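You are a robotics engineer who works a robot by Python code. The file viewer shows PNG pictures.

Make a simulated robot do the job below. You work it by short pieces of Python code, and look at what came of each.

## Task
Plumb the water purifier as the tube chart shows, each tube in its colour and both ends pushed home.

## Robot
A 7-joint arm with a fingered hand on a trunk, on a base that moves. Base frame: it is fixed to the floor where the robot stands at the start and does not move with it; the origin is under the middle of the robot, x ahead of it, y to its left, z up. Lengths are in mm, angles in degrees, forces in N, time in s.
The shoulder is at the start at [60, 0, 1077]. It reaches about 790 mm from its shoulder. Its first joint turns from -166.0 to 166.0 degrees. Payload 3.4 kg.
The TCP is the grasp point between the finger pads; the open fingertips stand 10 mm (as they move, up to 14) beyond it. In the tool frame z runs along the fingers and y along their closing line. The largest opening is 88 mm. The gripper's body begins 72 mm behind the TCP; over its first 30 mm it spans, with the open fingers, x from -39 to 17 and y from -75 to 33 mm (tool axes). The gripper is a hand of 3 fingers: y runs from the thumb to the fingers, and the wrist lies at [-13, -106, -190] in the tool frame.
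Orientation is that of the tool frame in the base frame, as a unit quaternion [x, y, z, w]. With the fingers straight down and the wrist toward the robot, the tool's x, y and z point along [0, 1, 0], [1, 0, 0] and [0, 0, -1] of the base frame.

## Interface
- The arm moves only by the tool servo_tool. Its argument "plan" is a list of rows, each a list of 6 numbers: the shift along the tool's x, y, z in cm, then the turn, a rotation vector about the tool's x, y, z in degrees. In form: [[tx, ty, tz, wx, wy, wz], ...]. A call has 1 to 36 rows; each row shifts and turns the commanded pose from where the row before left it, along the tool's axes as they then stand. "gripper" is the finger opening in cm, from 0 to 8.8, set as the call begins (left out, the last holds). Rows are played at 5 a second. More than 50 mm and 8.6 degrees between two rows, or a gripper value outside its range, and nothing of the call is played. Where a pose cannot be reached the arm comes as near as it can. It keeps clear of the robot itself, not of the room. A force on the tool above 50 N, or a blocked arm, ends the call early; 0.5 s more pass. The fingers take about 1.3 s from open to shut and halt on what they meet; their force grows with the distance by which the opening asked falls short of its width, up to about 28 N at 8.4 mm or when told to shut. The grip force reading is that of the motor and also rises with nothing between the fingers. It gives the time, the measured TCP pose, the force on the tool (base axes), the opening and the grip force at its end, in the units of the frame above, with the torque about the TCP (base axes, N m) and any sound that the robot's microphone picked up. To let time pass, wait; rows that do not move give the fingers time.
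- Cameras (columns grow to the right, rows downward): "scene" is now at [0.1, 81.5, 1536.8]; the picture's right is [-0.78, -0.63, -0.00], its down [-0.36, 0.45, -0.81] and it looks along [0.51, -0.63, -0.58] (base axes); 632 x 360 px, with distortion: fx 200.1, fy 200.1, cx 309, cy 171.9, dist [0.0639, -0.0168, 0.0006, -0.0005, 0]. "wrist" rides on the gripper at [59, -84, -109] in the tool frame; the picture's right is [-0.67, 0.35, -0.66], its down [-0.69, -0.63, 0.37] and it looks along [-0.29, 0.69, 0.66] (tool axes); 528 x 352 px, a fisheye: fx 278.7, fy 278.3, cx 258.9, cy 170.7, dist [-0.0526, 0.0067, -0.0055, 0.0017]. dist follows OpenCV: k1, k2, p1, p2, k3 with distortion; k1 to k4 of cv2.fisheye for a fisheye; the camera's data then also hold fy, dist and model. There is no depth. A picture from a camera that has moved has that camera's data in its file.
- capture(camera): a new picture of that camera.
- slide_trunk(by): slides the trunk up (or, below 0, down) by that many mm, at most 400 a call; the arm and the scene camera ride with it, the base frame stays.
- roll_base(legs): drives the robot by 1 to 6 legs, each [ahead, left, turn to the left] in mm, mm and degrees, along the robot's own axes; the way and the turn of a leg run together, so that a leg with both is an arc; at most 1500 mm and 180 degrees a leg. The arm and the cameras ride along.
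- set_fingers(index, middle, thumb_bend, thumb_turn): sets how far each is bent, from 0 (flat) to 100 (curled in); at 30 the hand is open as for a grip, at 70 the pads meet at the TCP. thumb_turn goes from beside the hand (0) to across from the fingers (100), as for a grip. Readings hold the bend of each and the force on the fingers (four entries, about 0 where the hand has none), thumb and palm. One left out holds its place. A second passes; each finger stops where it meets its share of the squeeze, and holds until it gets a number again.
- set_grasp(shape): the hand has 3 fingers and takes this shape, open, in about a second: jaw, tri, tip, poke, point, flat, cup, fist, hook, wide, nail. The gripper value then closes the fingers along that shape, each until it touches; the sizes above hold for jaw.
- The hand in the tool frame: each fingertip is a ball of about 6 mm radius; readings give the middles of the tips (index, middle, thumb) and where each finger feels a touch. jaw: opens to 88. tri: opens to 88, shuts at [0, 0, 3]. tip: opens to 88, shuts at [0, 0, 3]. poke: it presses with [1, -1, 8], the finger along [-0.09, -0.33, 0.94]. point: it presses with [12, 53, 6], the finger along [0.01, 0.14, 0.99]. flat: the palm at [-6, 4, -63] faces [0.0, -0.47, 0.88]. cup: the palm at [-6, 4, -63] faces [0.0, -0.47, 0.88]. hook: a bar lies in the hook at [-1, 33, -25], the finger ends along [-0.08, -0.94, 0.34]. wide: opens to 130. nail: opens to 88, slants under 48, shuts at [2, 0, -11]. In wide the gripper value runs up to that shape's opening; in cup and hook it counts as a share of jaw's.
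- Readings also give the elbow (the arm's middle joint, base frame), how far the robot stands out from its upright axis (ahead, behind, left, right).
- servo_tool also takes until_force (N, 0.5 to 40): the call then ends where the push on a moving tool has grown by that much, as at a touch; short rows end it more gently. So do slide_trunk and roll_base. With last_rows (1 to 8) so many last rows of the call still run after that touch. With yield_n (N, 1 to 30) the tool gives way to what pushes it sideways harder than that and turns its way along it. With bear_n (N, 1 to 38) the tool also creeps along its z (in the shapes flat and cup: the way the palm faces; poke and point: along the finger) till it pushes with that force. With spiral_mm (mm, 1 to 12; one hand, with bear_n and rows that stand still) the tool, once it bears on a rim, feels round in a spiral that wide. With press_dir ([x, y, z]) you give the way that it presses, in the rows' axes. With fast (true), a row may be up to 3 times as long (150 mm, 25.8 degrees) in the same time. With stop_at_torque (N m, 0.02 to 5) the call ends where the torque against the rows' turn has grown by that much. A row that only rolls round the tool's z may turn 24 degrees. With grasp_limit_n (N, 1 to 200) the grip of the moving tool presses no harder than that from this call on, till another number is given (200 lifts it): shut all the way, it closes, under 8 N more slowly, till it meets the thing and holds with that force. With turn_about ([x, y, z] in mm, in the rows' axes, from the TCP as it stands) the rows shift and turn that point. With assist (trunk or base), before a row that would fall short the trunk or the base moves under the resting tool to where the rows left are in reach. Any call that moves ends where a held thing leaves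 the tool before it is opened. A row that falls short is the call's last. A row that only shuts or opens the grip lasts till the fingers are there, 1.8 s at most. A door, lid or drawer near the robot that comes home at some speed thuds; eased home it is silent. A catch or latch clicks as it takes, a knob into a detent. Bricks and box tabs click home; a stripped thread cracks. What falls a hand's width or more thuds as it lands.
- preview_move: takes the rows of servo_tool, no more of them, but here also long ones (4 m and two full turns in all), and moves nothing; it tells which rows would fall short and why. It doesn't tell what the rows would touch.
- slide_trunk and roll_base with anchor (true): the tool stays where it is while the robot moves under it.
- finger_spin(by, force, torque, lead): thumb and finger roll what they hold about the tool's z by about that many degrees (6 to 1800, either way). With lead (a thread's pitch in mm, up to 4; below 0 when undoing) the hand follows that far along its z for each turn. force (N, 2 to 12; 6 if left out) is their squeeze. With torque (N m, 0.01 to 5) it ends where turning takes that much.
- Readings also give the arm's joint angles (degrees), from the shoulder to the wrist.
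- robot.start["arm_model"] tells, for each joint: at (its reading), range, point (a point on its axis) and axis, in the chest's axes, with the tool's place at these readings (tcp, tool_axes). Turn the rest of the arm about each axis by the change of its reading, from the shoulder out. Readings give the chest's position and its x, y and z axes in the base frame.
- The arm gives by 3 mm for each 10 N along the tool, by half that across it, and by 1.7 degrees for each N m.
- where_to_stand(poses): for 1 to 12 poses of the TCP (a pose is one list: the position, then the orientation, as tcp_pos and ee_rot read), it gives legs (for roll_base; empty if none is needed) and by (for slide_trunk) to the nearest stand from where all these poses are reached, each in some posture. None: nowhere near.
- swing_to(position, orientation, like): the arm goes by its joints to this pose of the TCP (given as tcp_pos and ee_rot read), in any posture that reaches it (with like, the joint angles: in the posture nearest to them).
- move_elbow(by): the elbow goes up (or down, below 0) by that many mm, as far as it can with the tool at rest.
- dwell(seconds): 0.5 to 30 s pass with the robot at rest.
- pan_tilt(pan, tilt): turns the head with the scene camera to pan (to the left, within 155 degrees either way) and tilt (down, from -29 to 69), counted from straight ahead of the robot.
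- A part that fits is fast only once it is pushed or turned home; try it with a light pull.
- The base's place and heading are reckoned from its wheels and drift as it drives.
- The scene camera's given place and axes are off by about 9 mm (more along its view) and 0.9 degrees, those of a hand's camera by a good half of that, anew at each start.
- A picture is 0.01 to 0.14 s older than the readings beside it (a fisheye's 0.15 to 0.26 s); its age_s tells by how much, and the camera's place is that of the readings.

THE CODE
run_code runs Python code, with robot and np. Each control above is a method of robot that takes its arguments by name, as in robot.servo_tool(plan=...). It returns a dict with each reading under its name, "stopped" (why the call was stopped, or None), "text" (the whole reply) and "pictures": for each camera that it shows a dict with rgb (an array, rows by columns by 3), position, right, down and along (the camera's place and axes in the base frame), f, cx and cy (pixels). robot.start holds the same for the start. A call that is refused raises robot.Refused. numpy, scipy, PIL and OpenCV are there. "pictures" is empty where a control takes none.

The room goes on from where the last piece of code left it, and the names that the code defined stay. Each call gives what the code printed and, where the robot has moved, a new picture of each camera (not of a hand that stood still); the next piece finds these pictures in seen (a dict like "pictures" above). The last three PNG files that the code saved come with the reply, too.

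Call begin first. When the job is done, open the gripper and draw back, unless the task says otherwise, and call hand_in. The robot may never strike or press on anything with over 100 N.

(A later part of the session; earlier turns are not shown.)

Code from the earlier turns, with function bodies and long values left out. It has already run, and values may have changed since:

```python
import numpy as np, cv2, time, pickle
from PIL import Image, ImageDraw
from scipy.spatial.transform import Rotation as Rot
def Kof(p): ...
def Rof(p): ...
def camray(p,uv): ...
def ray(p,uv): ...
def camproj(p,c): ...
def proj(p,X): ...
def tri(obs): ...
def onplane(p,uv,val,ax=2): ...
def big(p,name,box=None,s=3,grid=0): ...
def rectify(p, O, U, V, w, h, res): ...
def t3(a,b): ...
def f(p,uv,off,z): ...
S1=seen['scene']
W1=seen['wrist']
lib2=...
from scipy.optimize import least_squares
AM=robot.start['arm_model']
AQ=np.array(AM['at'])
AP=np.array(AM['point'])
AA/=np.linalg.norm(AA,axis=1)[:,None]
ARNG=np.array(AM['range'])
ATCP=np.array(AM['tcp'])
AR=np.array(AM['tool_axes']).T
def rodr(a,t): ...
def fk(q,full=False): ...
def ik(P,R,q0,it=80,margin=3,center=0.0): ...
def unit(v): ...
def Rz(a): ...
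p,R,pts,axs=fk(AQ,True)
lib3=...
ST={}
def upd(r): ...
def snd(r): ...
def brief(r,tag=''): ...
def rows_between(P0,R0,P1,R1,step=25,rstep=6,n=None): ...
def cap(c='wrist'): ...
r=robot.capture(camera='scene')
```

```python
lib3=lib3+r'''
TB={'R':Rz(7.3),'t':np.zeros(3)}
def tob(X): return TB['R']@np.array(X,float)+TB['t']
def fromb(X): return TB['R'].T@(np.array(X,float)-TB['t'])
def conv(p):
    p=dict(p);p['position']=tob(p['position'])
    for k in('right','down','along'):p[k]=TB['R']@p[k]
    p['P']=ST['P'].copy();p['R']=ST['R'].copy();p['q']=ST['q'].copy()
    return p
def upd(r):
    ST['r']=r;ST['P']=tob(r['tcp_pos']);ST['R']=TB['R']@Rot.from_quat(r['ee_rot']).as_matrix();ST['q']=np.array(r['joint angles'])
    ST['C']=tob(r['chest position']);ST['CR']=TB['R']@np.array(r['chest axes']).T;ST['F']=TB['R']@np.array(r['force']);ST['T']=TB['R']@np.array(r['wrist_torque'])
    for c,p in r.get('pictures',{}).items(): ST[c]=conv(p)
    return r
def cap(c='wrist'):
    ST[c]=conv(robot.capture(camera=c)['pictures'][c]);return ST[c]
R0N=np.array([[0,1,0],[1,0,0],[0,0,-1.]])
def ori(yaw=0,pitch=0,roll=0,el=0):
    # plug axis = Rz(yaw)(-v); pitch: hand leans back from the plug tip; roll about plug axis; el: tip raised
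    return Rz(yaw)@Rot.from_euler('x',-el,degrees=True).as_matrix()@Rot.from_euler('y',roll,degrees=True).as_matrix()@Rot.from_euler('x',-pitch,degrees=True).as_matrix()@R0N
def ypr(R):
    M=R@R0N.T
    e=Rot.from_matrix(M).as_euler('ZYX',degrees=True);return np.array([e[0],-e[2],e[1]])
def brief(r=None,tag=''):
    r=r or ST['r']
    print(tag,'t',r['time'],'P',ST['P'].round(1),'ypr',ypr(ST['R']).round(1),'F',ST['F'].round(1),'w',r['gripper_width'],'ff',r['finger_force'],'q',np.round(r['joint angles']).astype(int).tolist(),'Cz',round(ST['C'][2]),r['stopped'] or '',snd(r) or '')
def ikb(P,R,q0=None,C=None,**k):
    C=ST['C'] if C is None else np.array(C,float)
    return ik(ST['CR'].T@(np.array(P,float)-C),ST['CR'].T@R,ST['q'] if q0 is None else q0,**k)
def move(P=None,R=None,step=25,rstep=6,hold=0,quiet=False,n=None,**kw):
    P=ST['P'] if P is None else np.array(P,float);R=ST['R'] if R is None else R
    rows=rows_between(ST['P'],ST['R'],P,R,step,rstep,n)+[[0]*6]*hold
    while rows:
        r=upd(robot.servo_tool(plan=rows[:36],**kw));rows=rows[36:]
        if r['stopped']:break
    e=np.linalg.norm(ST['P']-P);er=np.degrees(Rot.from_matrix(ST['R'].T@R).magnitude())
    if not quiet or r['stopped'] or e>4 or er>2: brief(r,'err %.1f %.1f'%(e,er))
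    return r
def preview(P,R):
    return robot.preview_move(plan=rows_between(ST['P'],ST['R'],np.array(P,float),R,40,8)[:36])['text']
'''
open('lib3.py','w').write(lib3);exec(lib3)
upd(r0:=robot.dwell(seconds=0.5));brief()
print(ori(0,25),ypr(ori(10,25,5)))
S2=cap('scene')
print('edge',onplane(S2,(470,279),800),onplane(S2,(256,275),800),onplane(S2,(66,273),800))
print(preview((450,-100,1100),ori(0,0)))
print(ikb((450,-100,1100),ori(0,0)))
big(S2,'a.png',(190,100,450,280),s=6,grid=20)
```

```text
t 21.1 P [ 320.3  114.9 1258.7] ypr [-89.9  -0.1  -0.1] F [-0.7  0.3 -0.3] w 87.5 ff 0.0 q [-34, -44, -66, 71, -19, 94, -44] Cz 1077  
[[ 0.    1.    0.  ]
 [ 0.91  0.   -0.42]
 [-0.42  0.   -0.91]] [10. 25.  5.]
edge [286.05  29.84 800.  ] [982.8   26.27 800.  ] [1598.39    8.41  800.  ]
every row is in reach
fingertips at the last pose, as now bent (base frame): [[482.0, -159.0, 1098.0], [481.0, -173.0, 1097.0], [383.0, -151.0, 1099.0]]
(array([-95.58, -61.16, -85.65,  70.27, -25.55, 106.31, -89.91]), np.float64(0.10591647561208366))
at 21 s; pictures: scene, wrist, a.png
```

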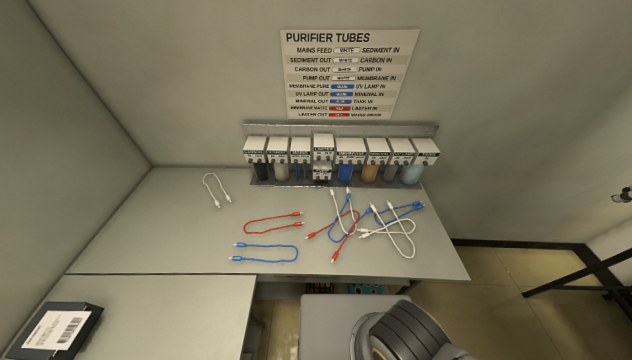

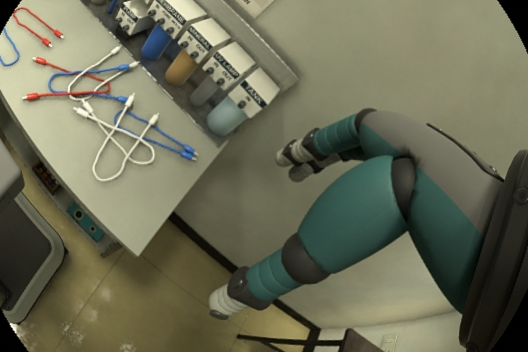

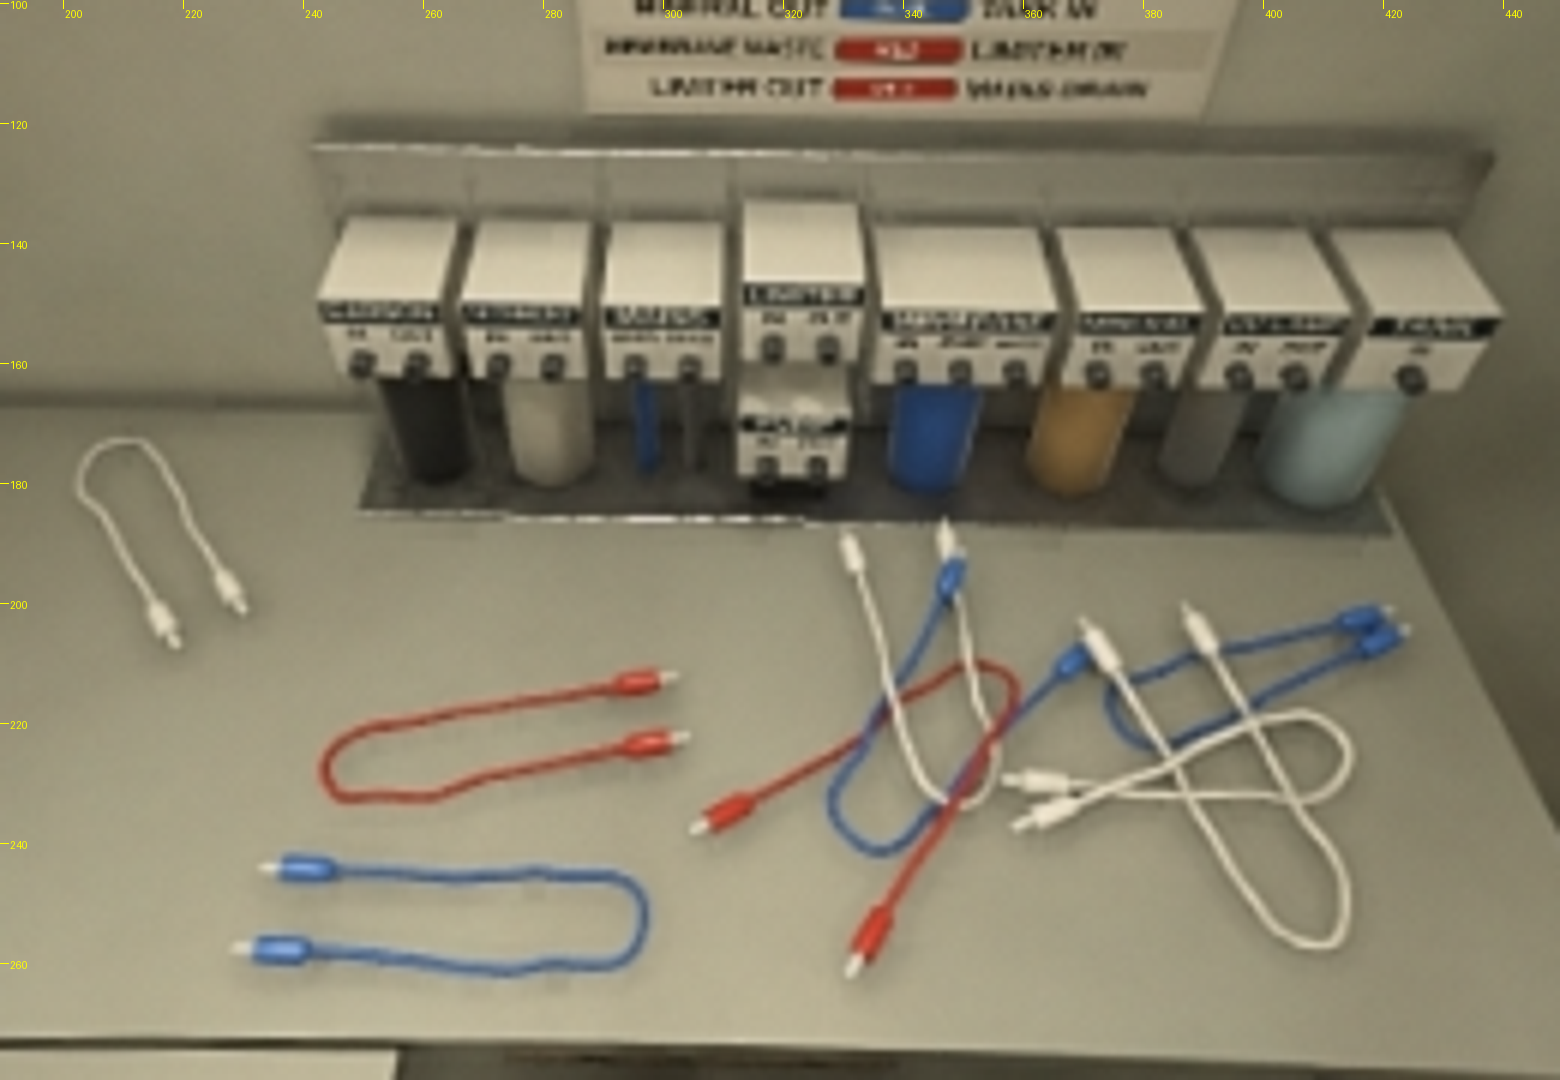

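```python
move((380,0,1200),ori(-45,0));move((380,-130,1020),ori(0,0),hold=2)
V=[cap()]
big(V[-1],'a.png',s=3)
```

```text
err 1.9 0.3 t 23.9 P [ 379.5   -1.8 1200.3] ypr [-44.9   0.1  -0.2] F [-0.1  0.5 -1. ] w 87.5 ff 0.0 q [-64, -51, -73, 73, -18, 100, -64] Cz 1077  
err 3.1 0.5 t 26.2 P [ 377.9 -127.8 1019.6] ypr [ 0.  -0.3  0.3] F [-0.8 -0.  -0.2] w 87.5 ff 0.0 q [-107, -69, -100, 50, -32, 109, -105] Cz 1077
at 26 s; pictures: scene, wrist, a.png
```

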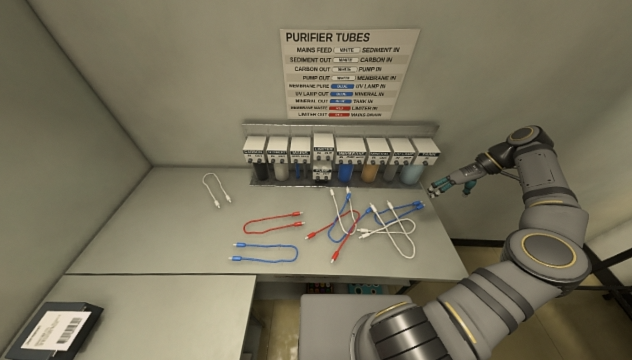

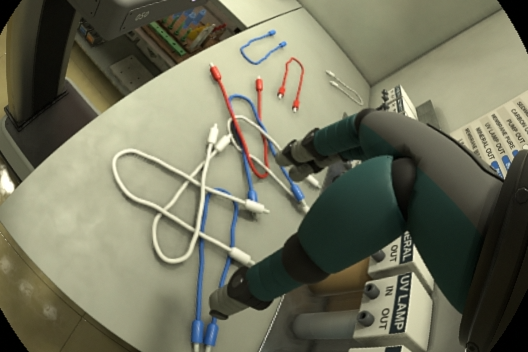

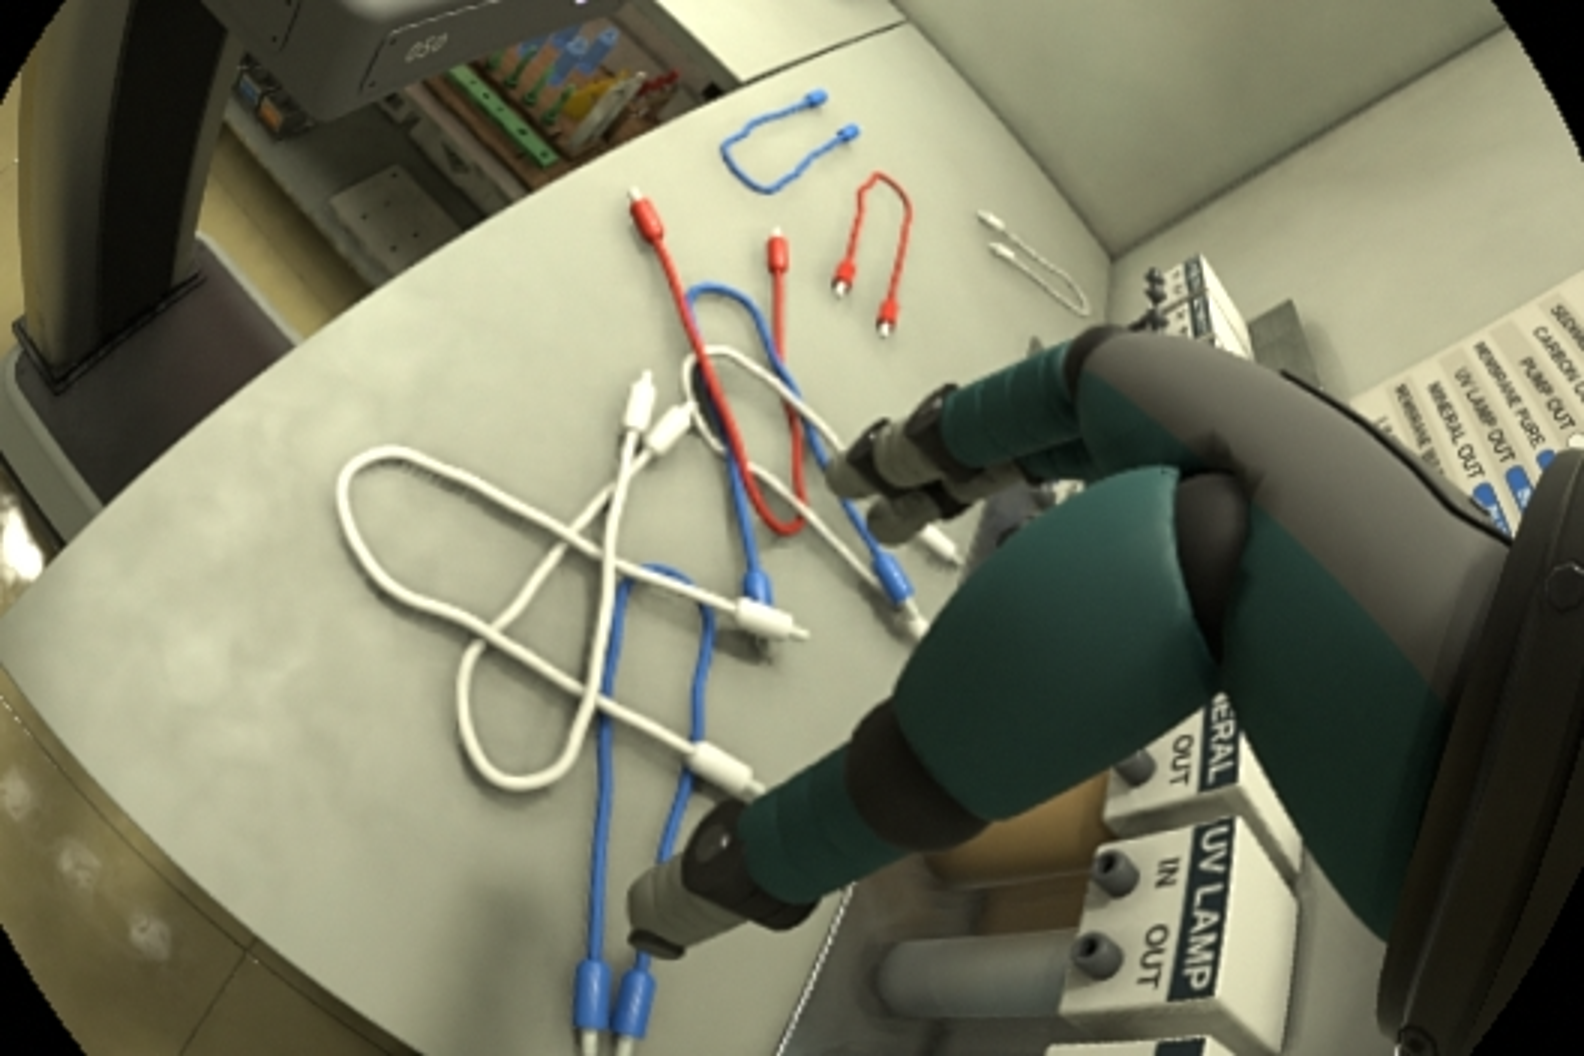

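```python
def settle(P=None,R=None,**kw):
    move(P,R,hold=3,quiet=True,**kw)
    if P is not None and not ST['r']['stopped']:
        if np.linalg.norm(ST['P']-P)>1.0 and np.linalg.norm(ST['P']-P)<8: move(P,R,hold=3,quiet=True)
    brief()
for u in [330,480,630,780,930,1030]:
    print(u,ikb((u,-200,1000),ori(-67,0,-20)))
settle((360,-200,1000),ori(-67,0,-20),gripper=3.0)
V.append(cap());big(V[-1],'a.png',s=3)
```

```text
330 (array([-84.03, -71.62, -99.18,  76.76, -20.25,  50.3 , -65.08]), np.float64(0.01718522627768905))
480 (array([-76.48, -58.37, -95.83, 111.22, -17.81,  25.58, -52.64]), np.float64(0.14140034464111595))
630 (array([-83.  , -39.43, -90.82, 129.8 , -10.83,   3.59, -37.75]), np.float64(0.03564640097831168))
780 (array([-112.43,  -14.69,  -97.84,  132.08,    4.91,  -10.23,  -21.71]), np.float64(0.045723718181939425))
930 (array([-161.  ,  -26.14, -118.14,  117.37,   64.41,  -29.28,  -72.65]), np.float64(0.005030704692128214))
1030 (array([-161.  ,  -63.81,  -94.65,  104.2 ,   56.97,  -62.03,  -91.02]), np.float64(69.84429437310995))
 t 30.2 P [ 359.5 -200.5 1001.3] ypr [-66.8  -0.  -19.8] F [-0.2 -0.7  0.7] w 31.0 ff 0.0 q [-82, -68, -99, 84, -19, 45, -63] Cz 1076
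at 30 s; pictures: scene, wrist, a.png
```

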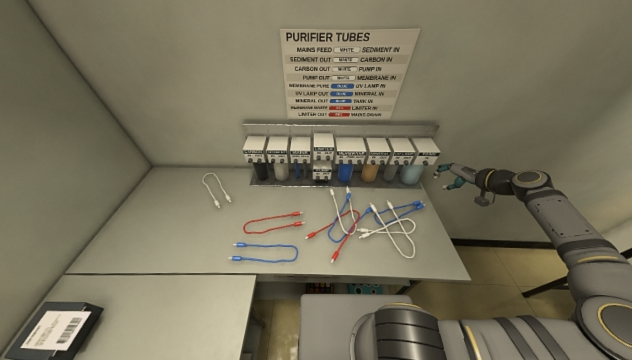

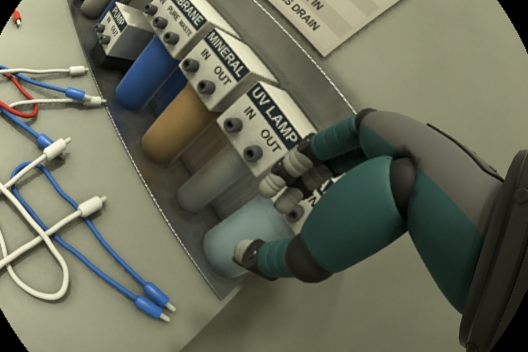

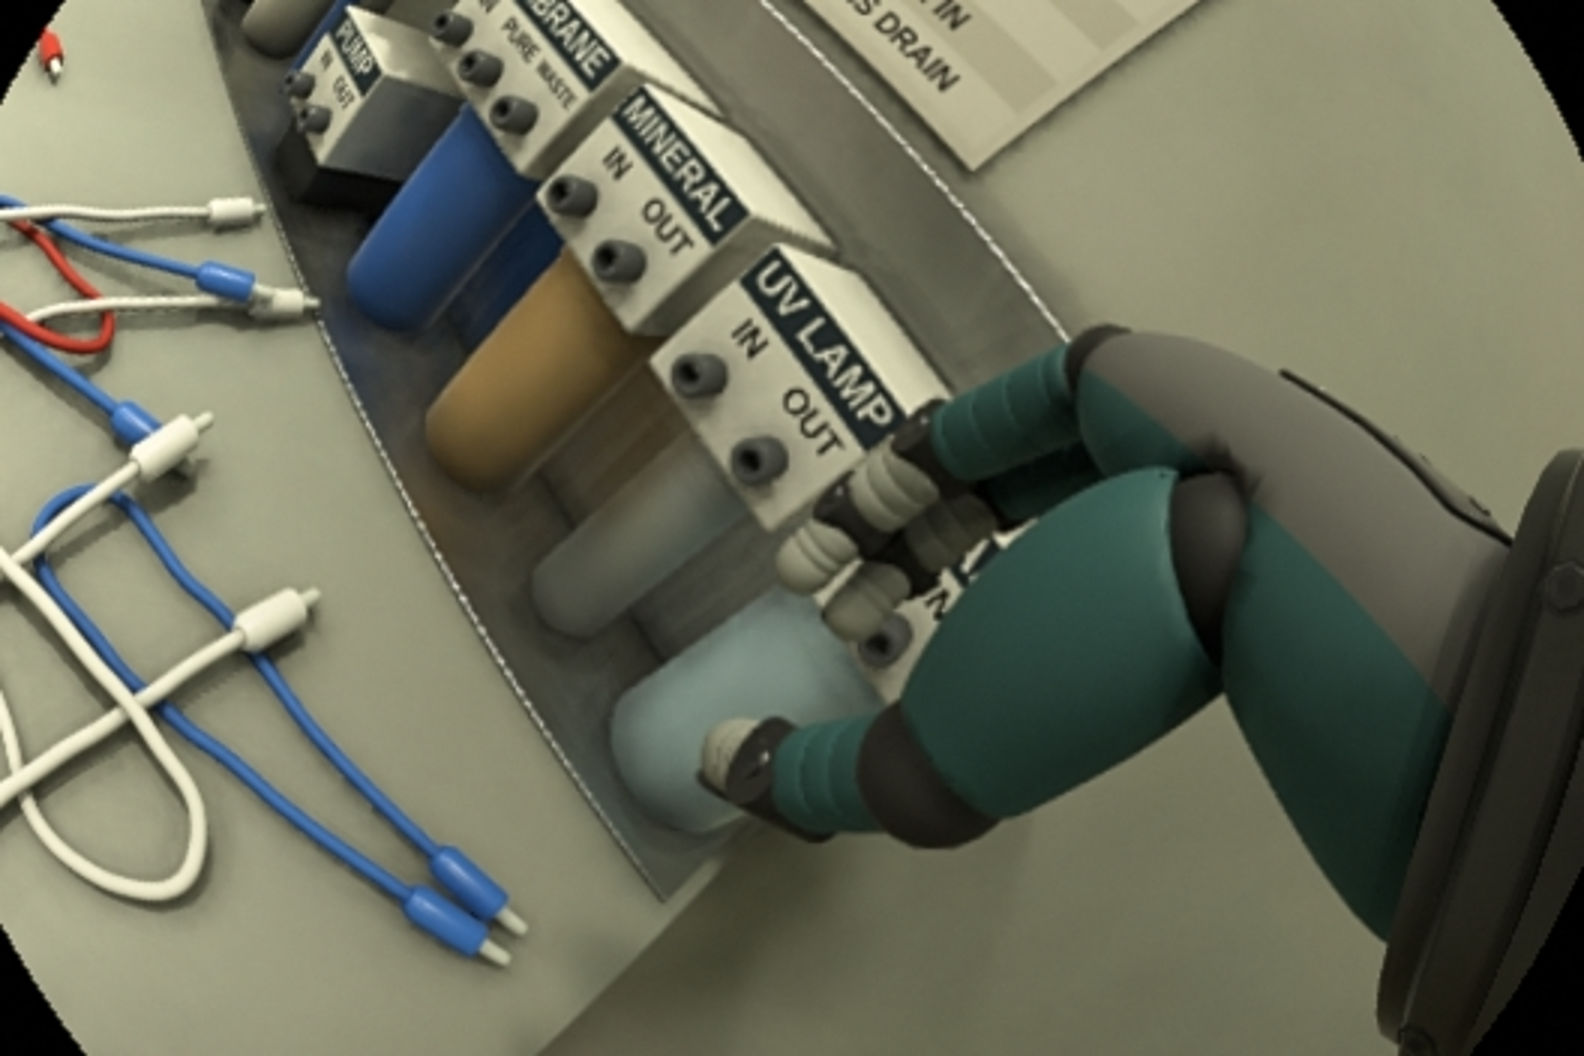

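```python
poses=[((290,-230,1000),(-55,0,-15)),((380,-240,960),(-70,-20,-30)),((470,-230,990),(-60,10,-15)),((520,-230,940),(-30,30,-10)),((580,-240,1000),(-55,0,-20)),((650,-230,930),(-55,0,-25)),((720,-240,1000),(-45,10,-15)),((800,-230,990),(-40,-10,-25)),((880,-240,990),(-35,10,-15)),((960,-240,990),(-30,0,-15)),((1010,-230,960),(-25,25,-10))]
q=ST['q']
for P,a in poses:
    q,e=ikb(P,ori(*a),q);_,_,pts,_=fk(q,True);print(P,q.round(),round(e,1),'elbow',(ST['CR']@pts[3]+ST['C']).round(),'wrist',(ST['CR']@pts[5]+ST['C']).round())
```

```text
(290, -230, 1000) [-120.  -80. -104.   14.  -23.   87.  -80.] 1.1 elbow [ 441.   74. 1113.] wrist [ 194. -112. 1156.]
(380, -240, 960) [ -97.  -78. -112.   65.    5.   58.  -75.] 0.1 elbow [ 397.  169. 1119.] wrist [ 247.  -98. 1058.]
(470, -230, 990) [ -88.  -47. -108.  105.   -1.   24.  -72.] 0.1 elbow [ 450.  205. 1246.] wrist [ 412.  -89. 1145.]
(520, -230, 940) [ -89.  -60. -105.  111.  -15.   21.  -97.] 0.0 elbow [ 418.  201. 1199.] wrist [ 446.  -90. 1090.]
(580, -240, 1000) [ -94.  -50. -103.  109.    4.   24.  -69.] 0.0 elbow [ 447.  183. 1238.] wrist [ 475. -113. 1142.]
(650, -230, 930) [ -98.  -62. -106.  121.    1.    4.  -76.] 0.0 elbow [ 421.  165. 1189.] wrist [ 539.  -93. 1057.]
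(720, -240, 1000) [-113.  -33. -105.  117.   10.   10.  -64.] 0.0 elbow [ 524.  143. 1291.] wrist [ 628. -119. 1155.]
(800, -230, 990) [-120.  -56. -104.  110.   10.   18.  -69.] 0.0 elbow [ 474.   93. 1215.] wrist [ 637. -153. 1113.]
(880, -240, 990) [-152.  -31. -125.  108.   12.    6.  -57.] 0.0 elbow [ 602.   85. 1290.] wrist [ 768. -136. 1145.]
(960, -240, 990) [-161.  -46. -121.   92.  -14.   17.  -33.] 0.1 elbow [ 612.   33. 1245.] wrist [ 822. -175. 1146.]
(1010, -230, 960) [-161.  -81.  -90.  100. -123.   49.   25.] 13.9 elbow [ 597.  -23. 1117.] wrist [ 898. -108. 1112.]
at 30 s; pictures: none, as the robot has not moved
```

```python
poses[0]=((300,-215,1000),(-60,0,-15))
for P,a in poses[:10]:
    settle(P,ori(*a))
    if ST['r']['stopped']:break
    V.append(cap())
def sheet(L,name,n=3,s=1):
    L=[p['rgb'] if isinstance(p,dict) else p for p in L]
    h=max(x.shape[0] for x in L);w=max(x.shape[1] for x in L)
    L=[np.pad(x,((0,h-x.shape[0]),(0,w-x.shape[1]),(0,0))) for x in L]
    while len(L)%n:L.append(L[0]*0)
    big(np.vstack([np.hstack(L[i:i+n]) for i in range(0,len(L),n)]),name,s=s)
sheet(V,'a.png')
```

```text
t 31.5 P [ 300.2 -215.7  999.6] ypr [-60.4   0.1 -15.1] F [-0.1  0.5 -0.1] w 31.0 ff 0.0 q [-100, -74, -103, 50, -22, 68, -71] Cz 1076  
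 t 33.9 P [ 378.6 -238.8  960. ] ypr [-69.8 -19.9 -30.1] F [ 0.6  0.2 -0.2] w 31.0 ff 0.0 q [-97, -79, -111, 64, 4, 58, -75] Cz 1079  
 t 36.7 P [ 471.1 -231.5  990.6] ypr [-60.   10.1 -15. ] F [-0.4 -0.3 -0.2] w 31.0 ff 0.1 q [-89, -47, -108, 104, -1, 24, -72] Cz 1077  
 t 39.5 P [ 519.1 -231.4  939.1] ypr [-30.1  29.7  -9.9] F [ 0.3 -0.4 -0.4] w 31.0 ff 0.1 q [-90, -60, -105, 111, -16, 21, -96] Cz 1077  
 t 42.3 P [ 581.2 -240.5  997.6] ypr [-55.    0.  -20.3] F [-0.2 -0.   0.1] w 31.0 ff 0.1 q [-94, -51, -103, 109, 3, 24, -68] Cz 1078  
 t 44.7 P [ 650.3 -229.7  929.8] ypr [-55.   -0.  -24.9] F [ 0.2 -0.3 -1. ] w 31.0 ff 0.0 q [-99, -62, -107, 121, -1, 4, -73] Cz 1078  
 t 47.1 P [ 720.  -238.9  999.1] ypr [-45.1  10.4 -14.7] F [-0.  -0.6 -0.1] w 31.0 ff 0.0 q [-113, -33, -106, 117, 6, 9, -61] Cz 1078  
 t 49.7 P [ 799.6 -229.6  990.3] ypr [-39.7  -9.8 -25. ] F [ 0.1  0.3 -1.3] w 31.0 ff 0.0 q [-120, -56, -105, 109, 11, 19, -69] Cz 1078  
 t 51.9 P [ 879.8 -240.1  989.6] ypr [-35.1   9.9 -15. ] F [0.1 0.  0.2] w 31.0 ff 0.0 q [-152, -31, -125, 108, 10, 5, -55] Cz 1078  
 t 54.3 P [ 958.9 -241.4  989.3] ypr [-29.7   0.1 -15.1] F [ 0.   0.  -0.5] w 31.0 ff 0.1 q [-163, -44, -125, 92, -2, 17, -44] Cz 1077
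at 54 s; pictures: scene, wrist, a.png
```

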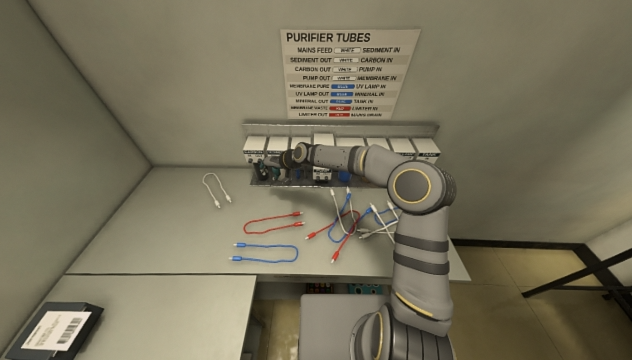

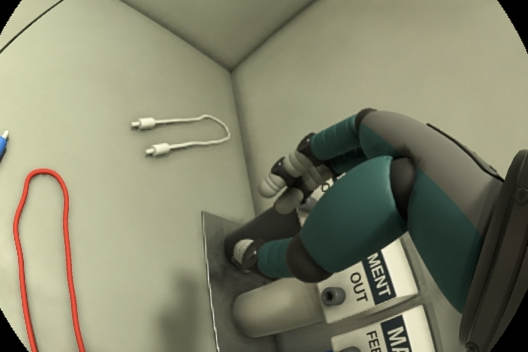

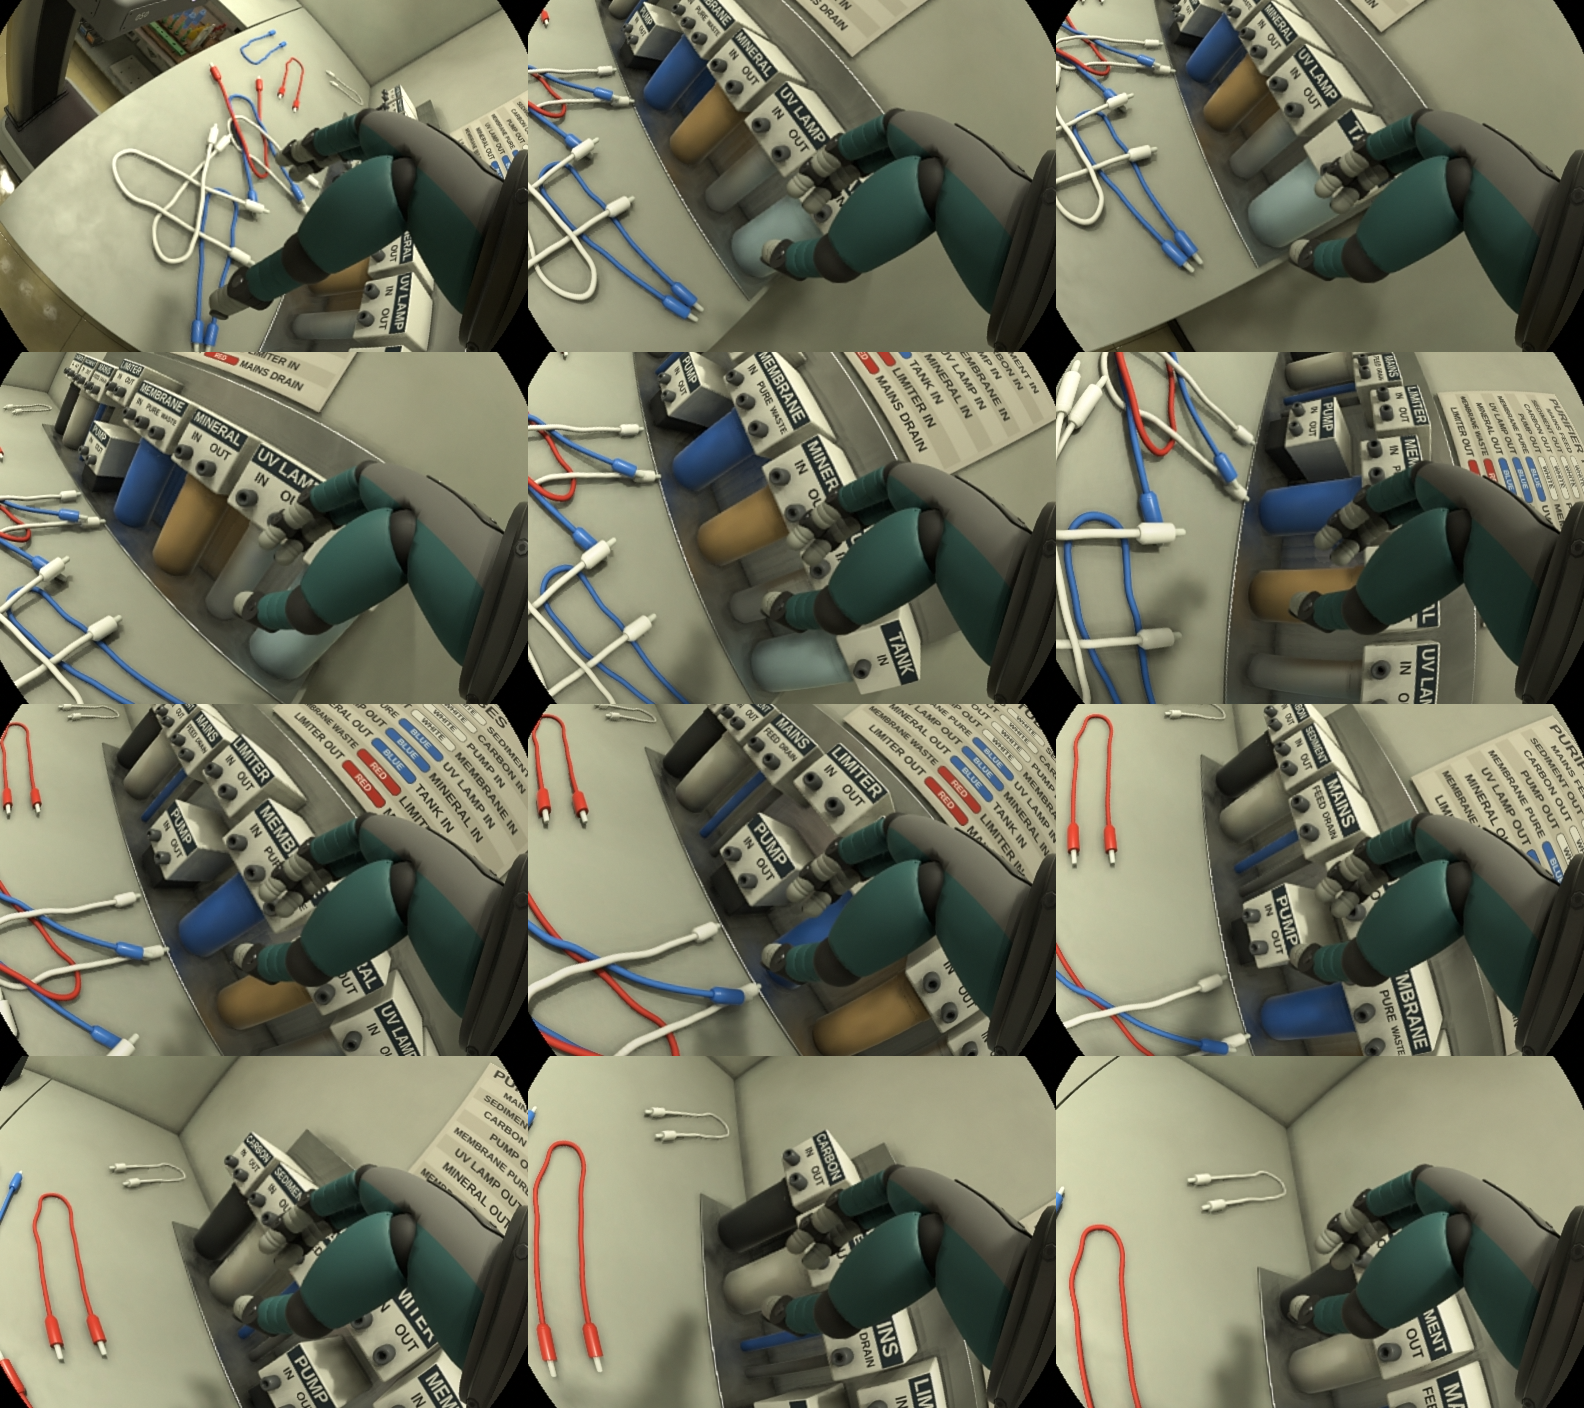

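```python
pickle.dump(V,open('V.pkl','wb'))
print(tri([(V[1],((688-1)/3,(378-1)/3)),(V[0],((1107-1)/3,(865-1)/3)),(V[3],(245,146)),(V[5],(322,315))]))
print(tri([(V[7],(201,150)),(V[6],(156,141)),(V[8],(196,211)),(V[4],(134,33))]))
print(tri([(V[10],(261,102)),(V[9],(228,101))]))
ims=[rectify(p,(1130,-352,1040),(-1,0,0),(0,0,-1),850,200,1.8) for p in [V[1],V[4],V[7],V[8],V[10]]]
big(np.vstack(ims),'a.png',s=1)
```

```text
(array([ 453.65, -344.37,  964.57]), [2.3, 3.6, 4.3, 1.6])
(array([ 775.63, -366.37,  852.27]), [6.1, 6.0, 2.0, 2.4])
(array([1044.59, -343.5 ,  971.1 ]), [1.0, 0.8])
at 54 s; pictures: a.png
```

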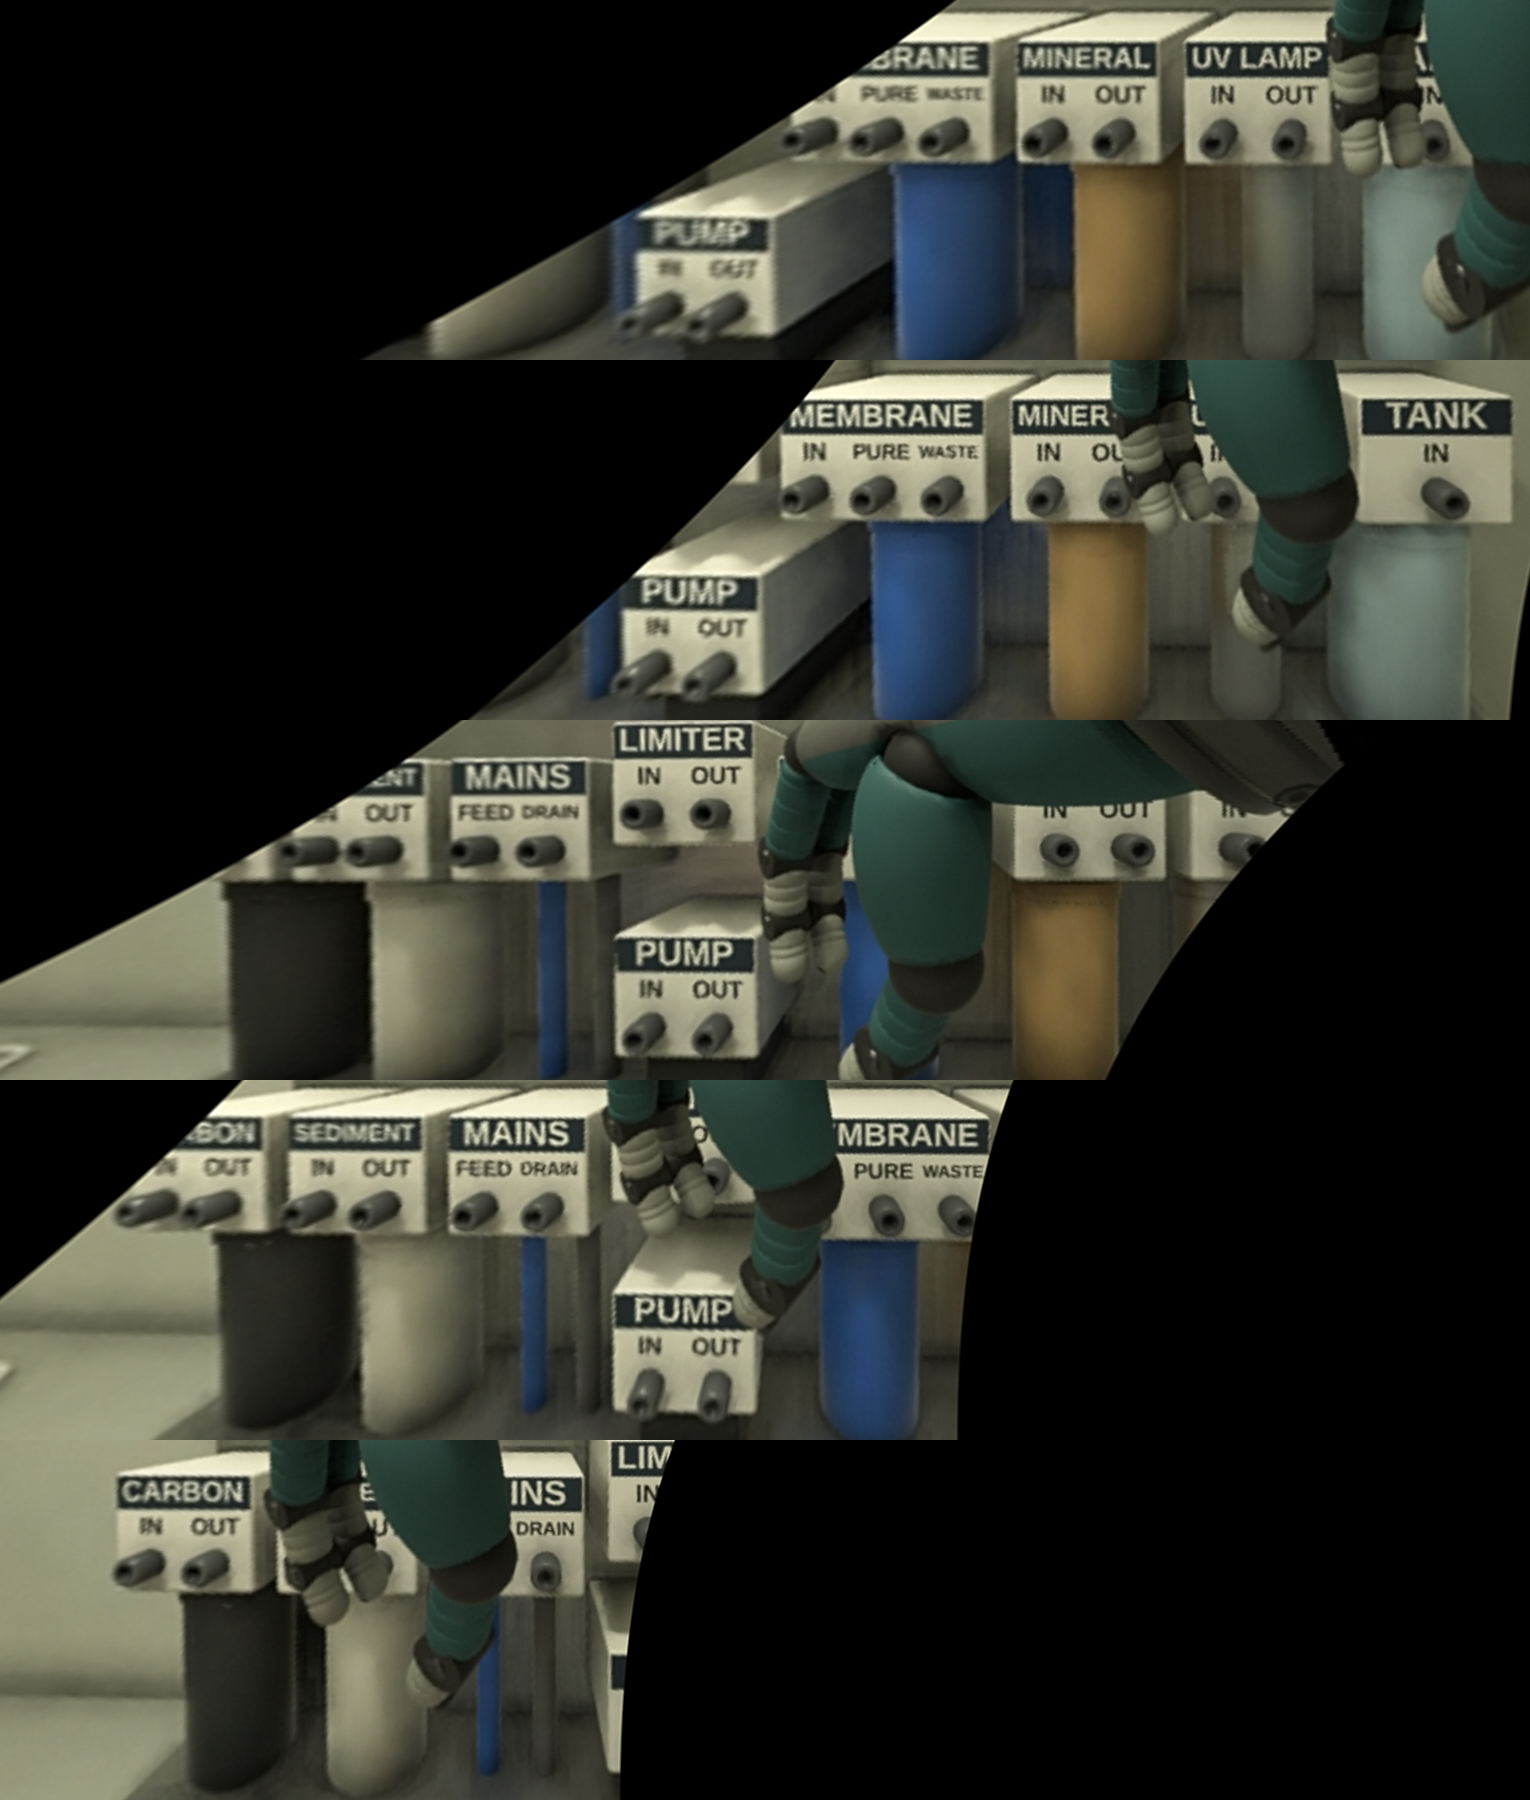

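```python
hm=np.ones((352,528),np.uint8)
cv2.fillPoly(hm,[np.array([(252,185),(280,146),(308,128),(352,102),(382,102),(432,116),(500,168),(506,144),(528,142),(528,352),(450,352),(457,315),(408,242),(392,260),(332,281),(310,290),(268,288),(226,264),(226,234),(280,230),(290,222),(272,219)])],0)
yy,xx=np.mgrid[:352,:528];hm[np.hypot(xx-258.9,yy-170.7)>258]=0
def rectg(p,O,w,h,res):
    g=cv2.cvtColor(rectify(p,O,(-1,0,0),(0,0,-1),w,h,res),cv2.COLOR_RGB2GRAY)
    q=dict(p);q['rgb']=hm*255
    m=rectify(q,O,(-1,0,0),(0,0,-1),w,h,res)>250
    return g,m
def track(views,O,w,h,res,keep,half,srch,mind,thr=.85):
    G=[rectg(p,O,w,h,res) for p in views]
    er=[cv2.erode(m.astype(np.uint8),np.ones((2*half+1,)*2),borderValue=0,borderType=cv2.BORDER_CONSTANT) for g,m in G]
    X=lambda a,b:np.array(O,float)+np.array([-a/res,0,-b/res])
    cand=[]
    for i,(g,m) in enumerate(G):
        if er[i].sum()==0: continue
        c=cv2.goodFeaturesToTrack(cv2.GaussianBlur(g,(0,0),1.5),200,.05,mind,mask=er[i],blockSize=half)
        if c is None: continue
        for a,b in c[:,0].astype(int):
            x=X(a,b)
            if not keep(x):continue
            d=views[i]['position']-x;cand.append((np.linalg.norm(d)**2/abs(d[1]),i,a,b))
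    cand.sort();used=[];T=[]
    for sc,i,a,b in cand:
        if any(np.hypot(a-c,b-d)<mind for c,d in used):continue
        t=G[i][0][b-half:b+half+1,a-half:a+half+1];obs=[(i,proj(views[i],X(a,b)))]
        for j,(g,m) in enumerate(G):
            if j==i or not er[j][b,a]:continue
            d=views[j]['position']-X(a,b)
            if abs(d[1])/np.linalg.norm(d)<.5: continue
            x0=max(a-half-srch,0);y0=max(b-half-srch,0)
            M=cv2.matchTemplate(g[y0:b+half+srch+1,x0:a+half+srch+1],t,cv2.TM_CCOEFF_NORMED)
            _,mx,_,(px,py)=cv2.minMaxLoc(M)
            if mx<thr or px in(0,M.shape[1]-1) or py in (0,M.shape[0]-1):continue
            dx=.5*(M[py,px-1]-M[py,px+1])/(M[py,px-1]-2*mx+M[py,px+1]);dy=.5*(M[py-1,px]-M[py+1,px])/(M[py-1,px]-2*mx+M[py+1,px])
            obs.append((j,proj(views[j],X(x0+px+dx+half,y0+py+dy+half))))
        if len(obs)>=2:T.append((X(a,b),obs));used.append((a,b))
    return T
VV=V[1:]
print('chart',tri([(V[1],(324,57)),(V[4],(397,123)),(V[3],(325,61))]))
T1=track(VV,(1130,-357,1050),850,210,1.5,lambda x:(983<x[2]<1010 and not 700<x[0]<800) or (710<x[0]<785 and (1003<x[2]<1030 or 885<x[2]<912)),12,14,14)
print(len(T1),sum(len(o) for x,o in T1))
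```

```text
chart (array([ 491.5 , -527.1 , 1105.31]), [5.5, 4.6, 3.5])
87 313
at 54 s; pictures: none, as the robot has not moved
```

```python
T2=track(VV,(950,-527,1400),480,320,1.0,lambda x:505<x[0]<890 and 1115<x[2]<1390,12,12,16,.8)
print(len(T2),sum(len(o) for x,o in T2))
loc=np.array([(p['position']-p['P'])@p['R'] for p in V]);print(loc.mean(0),loc.std(0))
RC0=Rot.from_matrix([p['R'].T@Rof(p) for p in V]).mean().as_matrix();PC0=loc.mean(0)
print(np.array([Rot.from_matrix(RC0.T@p['R'].T@Rof(p)).as_rotvec(degrees=True) for p in V]).std(0))
def fixcam(p,c,n=np.zeros(6)):
    q=dict(p);Rc=Rof(p);q['position']=p['position']+Rc@c[:3]+n[:3]
    Rn=Rot.from_rotvec(n[3:],degrees=True).as_matrix()@Rc@Rot.from_rotvec(c[3:6],degrees=True).as_matrix()
    q['right'],q['down'],q['along']=Rn.T
    if len(c)>6: q['f']=p['f']*(1+c[6]/100);q['fy']=p['fy']*(1+c[6]/100)
    return q
def BA(views,T,sp=.4,sr=.12,nc=6,c0=None):
    nv=len(views);ii=np.array([k for k,(x,o) in enumerate(T) for _ in o]);jj=np.array([j for x,o in T for j,_ in o]);uv=np.array([u for x,o in T for _,u in o])
    def res(z):
        c=z[:nc];n=z[nc:nc+6*nv].reshape(nv,6);X=z[nc+6*nv:].reshape(-1,3);r=np.zeros((len(ii),2))
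        for j in range(nv):
            m=jj==j
            if m.any():r[m]=proj(fixcam(views[j],c,n[j]),X[ii[m]])-uv[m]
        r=r/.3;e=np.linalg.norm(r,axis=1);r=r*(np.sqrt(2*np.log1p(e*e/2))/(e+1e-9))[:,None]
        return np.r_[r.ravel(),(n/np.array([sp]*3+[sr]*3)).ravel(),c/np.array([5,5,5,.6,.6,.6,1.][:nc])]
    z0=np.r_[np.zeros(nc+6*nv),np.array([x for x,o in T]).ravel()]
    s=least_squares(res,z0,method='lm' if 0 else 'trf',max_nfev=30)
    z=s.x;cov=np.linalg.inv(s.jac.T@s.jac)
    print('cost',s.cost,'n',len(ii),'med',np.median(np.abs(s.fun[:2*len(ii)]))*.3,'c',z[:nc],'sd',np.sqrt(np.diag(cov))[:nc])
    return z[:nc],z[nc:nc+6*nv].reshape(nv,6),z[nc+6*nv:].reshape(-1,3)
t=time.time();c,n,X=BA(VV,T1+T2);print(n,time.time()-t)
X1=X[:len(T1)];A=np.c_[np.ones(len(X1)),X1[:,0]-700,X1[:,2]-990];co=np.linalg.lstsq(A,X1[:,1],rcond=None)[0];print(co*[1,57.3,57.3],np.std(A@co-X1[:,1]))
```

```text
31 62
[  58.52  -83.46 -109.02] [0.75 0.53 0.67]
[0.09 0.06 0.08]
cost 23.56649637041419 n 375 med 0.024469540363123276 c [-3.05  4.23  7.26  0.47 -0.86  0.26] sd [0.92 0.78 1.32 0.11 0.13 0.08]
[[-0.05 -0.06 -0.01  0.01 -0.02  0.02]
 [ 0.09 -0.04  0.22 -0.08 -0.08  0.05]
 [ 0.13  0.23 -0.07 -0.    0.09  0.09]
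 [ 0.12 -0.11 -0.24  0.02  0.01 -0.05]
 [-0.29  0.01 -0.1   0.08 -0.04 -0.07]
 [ 0.17 -0.12  0.1   0.01 -0.05 -0.04]
 [-0.51  0.11 -0.45  0.05  0.02 -0.16]
 [ 0.16 -0.05  0.38 -0.04  0.01  0.07]
 [ 0.14 -0.11  0.12 -0.06  0.02  0.04]
 [ 0.11 -0.04  0.18 -0.07 -0.01  0.06]
 [-0.02  0.06 -0.13  0.05  0.01 -0.01]] 23.052282094955444
[-357.58   -1.55   -0.32] 1.723969609233916
at 54 s; pictures: none, as the robot has not moved
```

```python
CC=c.copy()
VC=[fixcam(p,c,n[j]) for j,p in enumerate(VV)]
def overlay(p,pts,name,box=None,s=4,col=(255,0,255),rad=None,im=None):
    box=box or (0,0,p['rgb'].shape[1],p['rgb'].shape[0])
    if im is None: im=big(p,name,box,s)
    d=ImageDraw.Draw(im)
    for X in pts:
        u=(proj(p,np.array(X,float))+.5-box[:2])*s;r=2 if rad is None else rad*p['f']/np.linalg.norm(X-p['position'])*s
        d.ellipse([u[0]-r,u[1]-r,u[0]+r,u[1]+r],outline=col)
    im.save(name);return im
tips=np.array(ST['r']['fingertips']);print(tips)
p=V[-1];Xt=tips@p['R'].T+p['P']
im=overlay(p,Xt,'a.png',(200,120,360,300),6,(255,0,0),6)
overlay(fixcam(p,c),Xt,'a.png',(200,120,360,300),6,(0,255,255),6,im)
def rect_tilt(p,u0,v0,z0,w,h,res,ang=-1.55):
    U=Rz(ang)@np.array([-1,0,0]);O=np.array([u0,v0+np.tan(np.radians(ang))*(u0-700),z0]);return rectify(p,O,U,(0,0,-1),w,h,res)
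ims=[rect_tilt(p,1100,-342,1000,800,50,2) for p in VC]
big(np.vstack(ims),'b.png',s=1)
```

```text
[[  4.7  21.3   3.2]
 [-10.1  21.    3.3]
 [  0.2 -21.8   1.9]]
at 54 s; pictures: a.png, b.png
```

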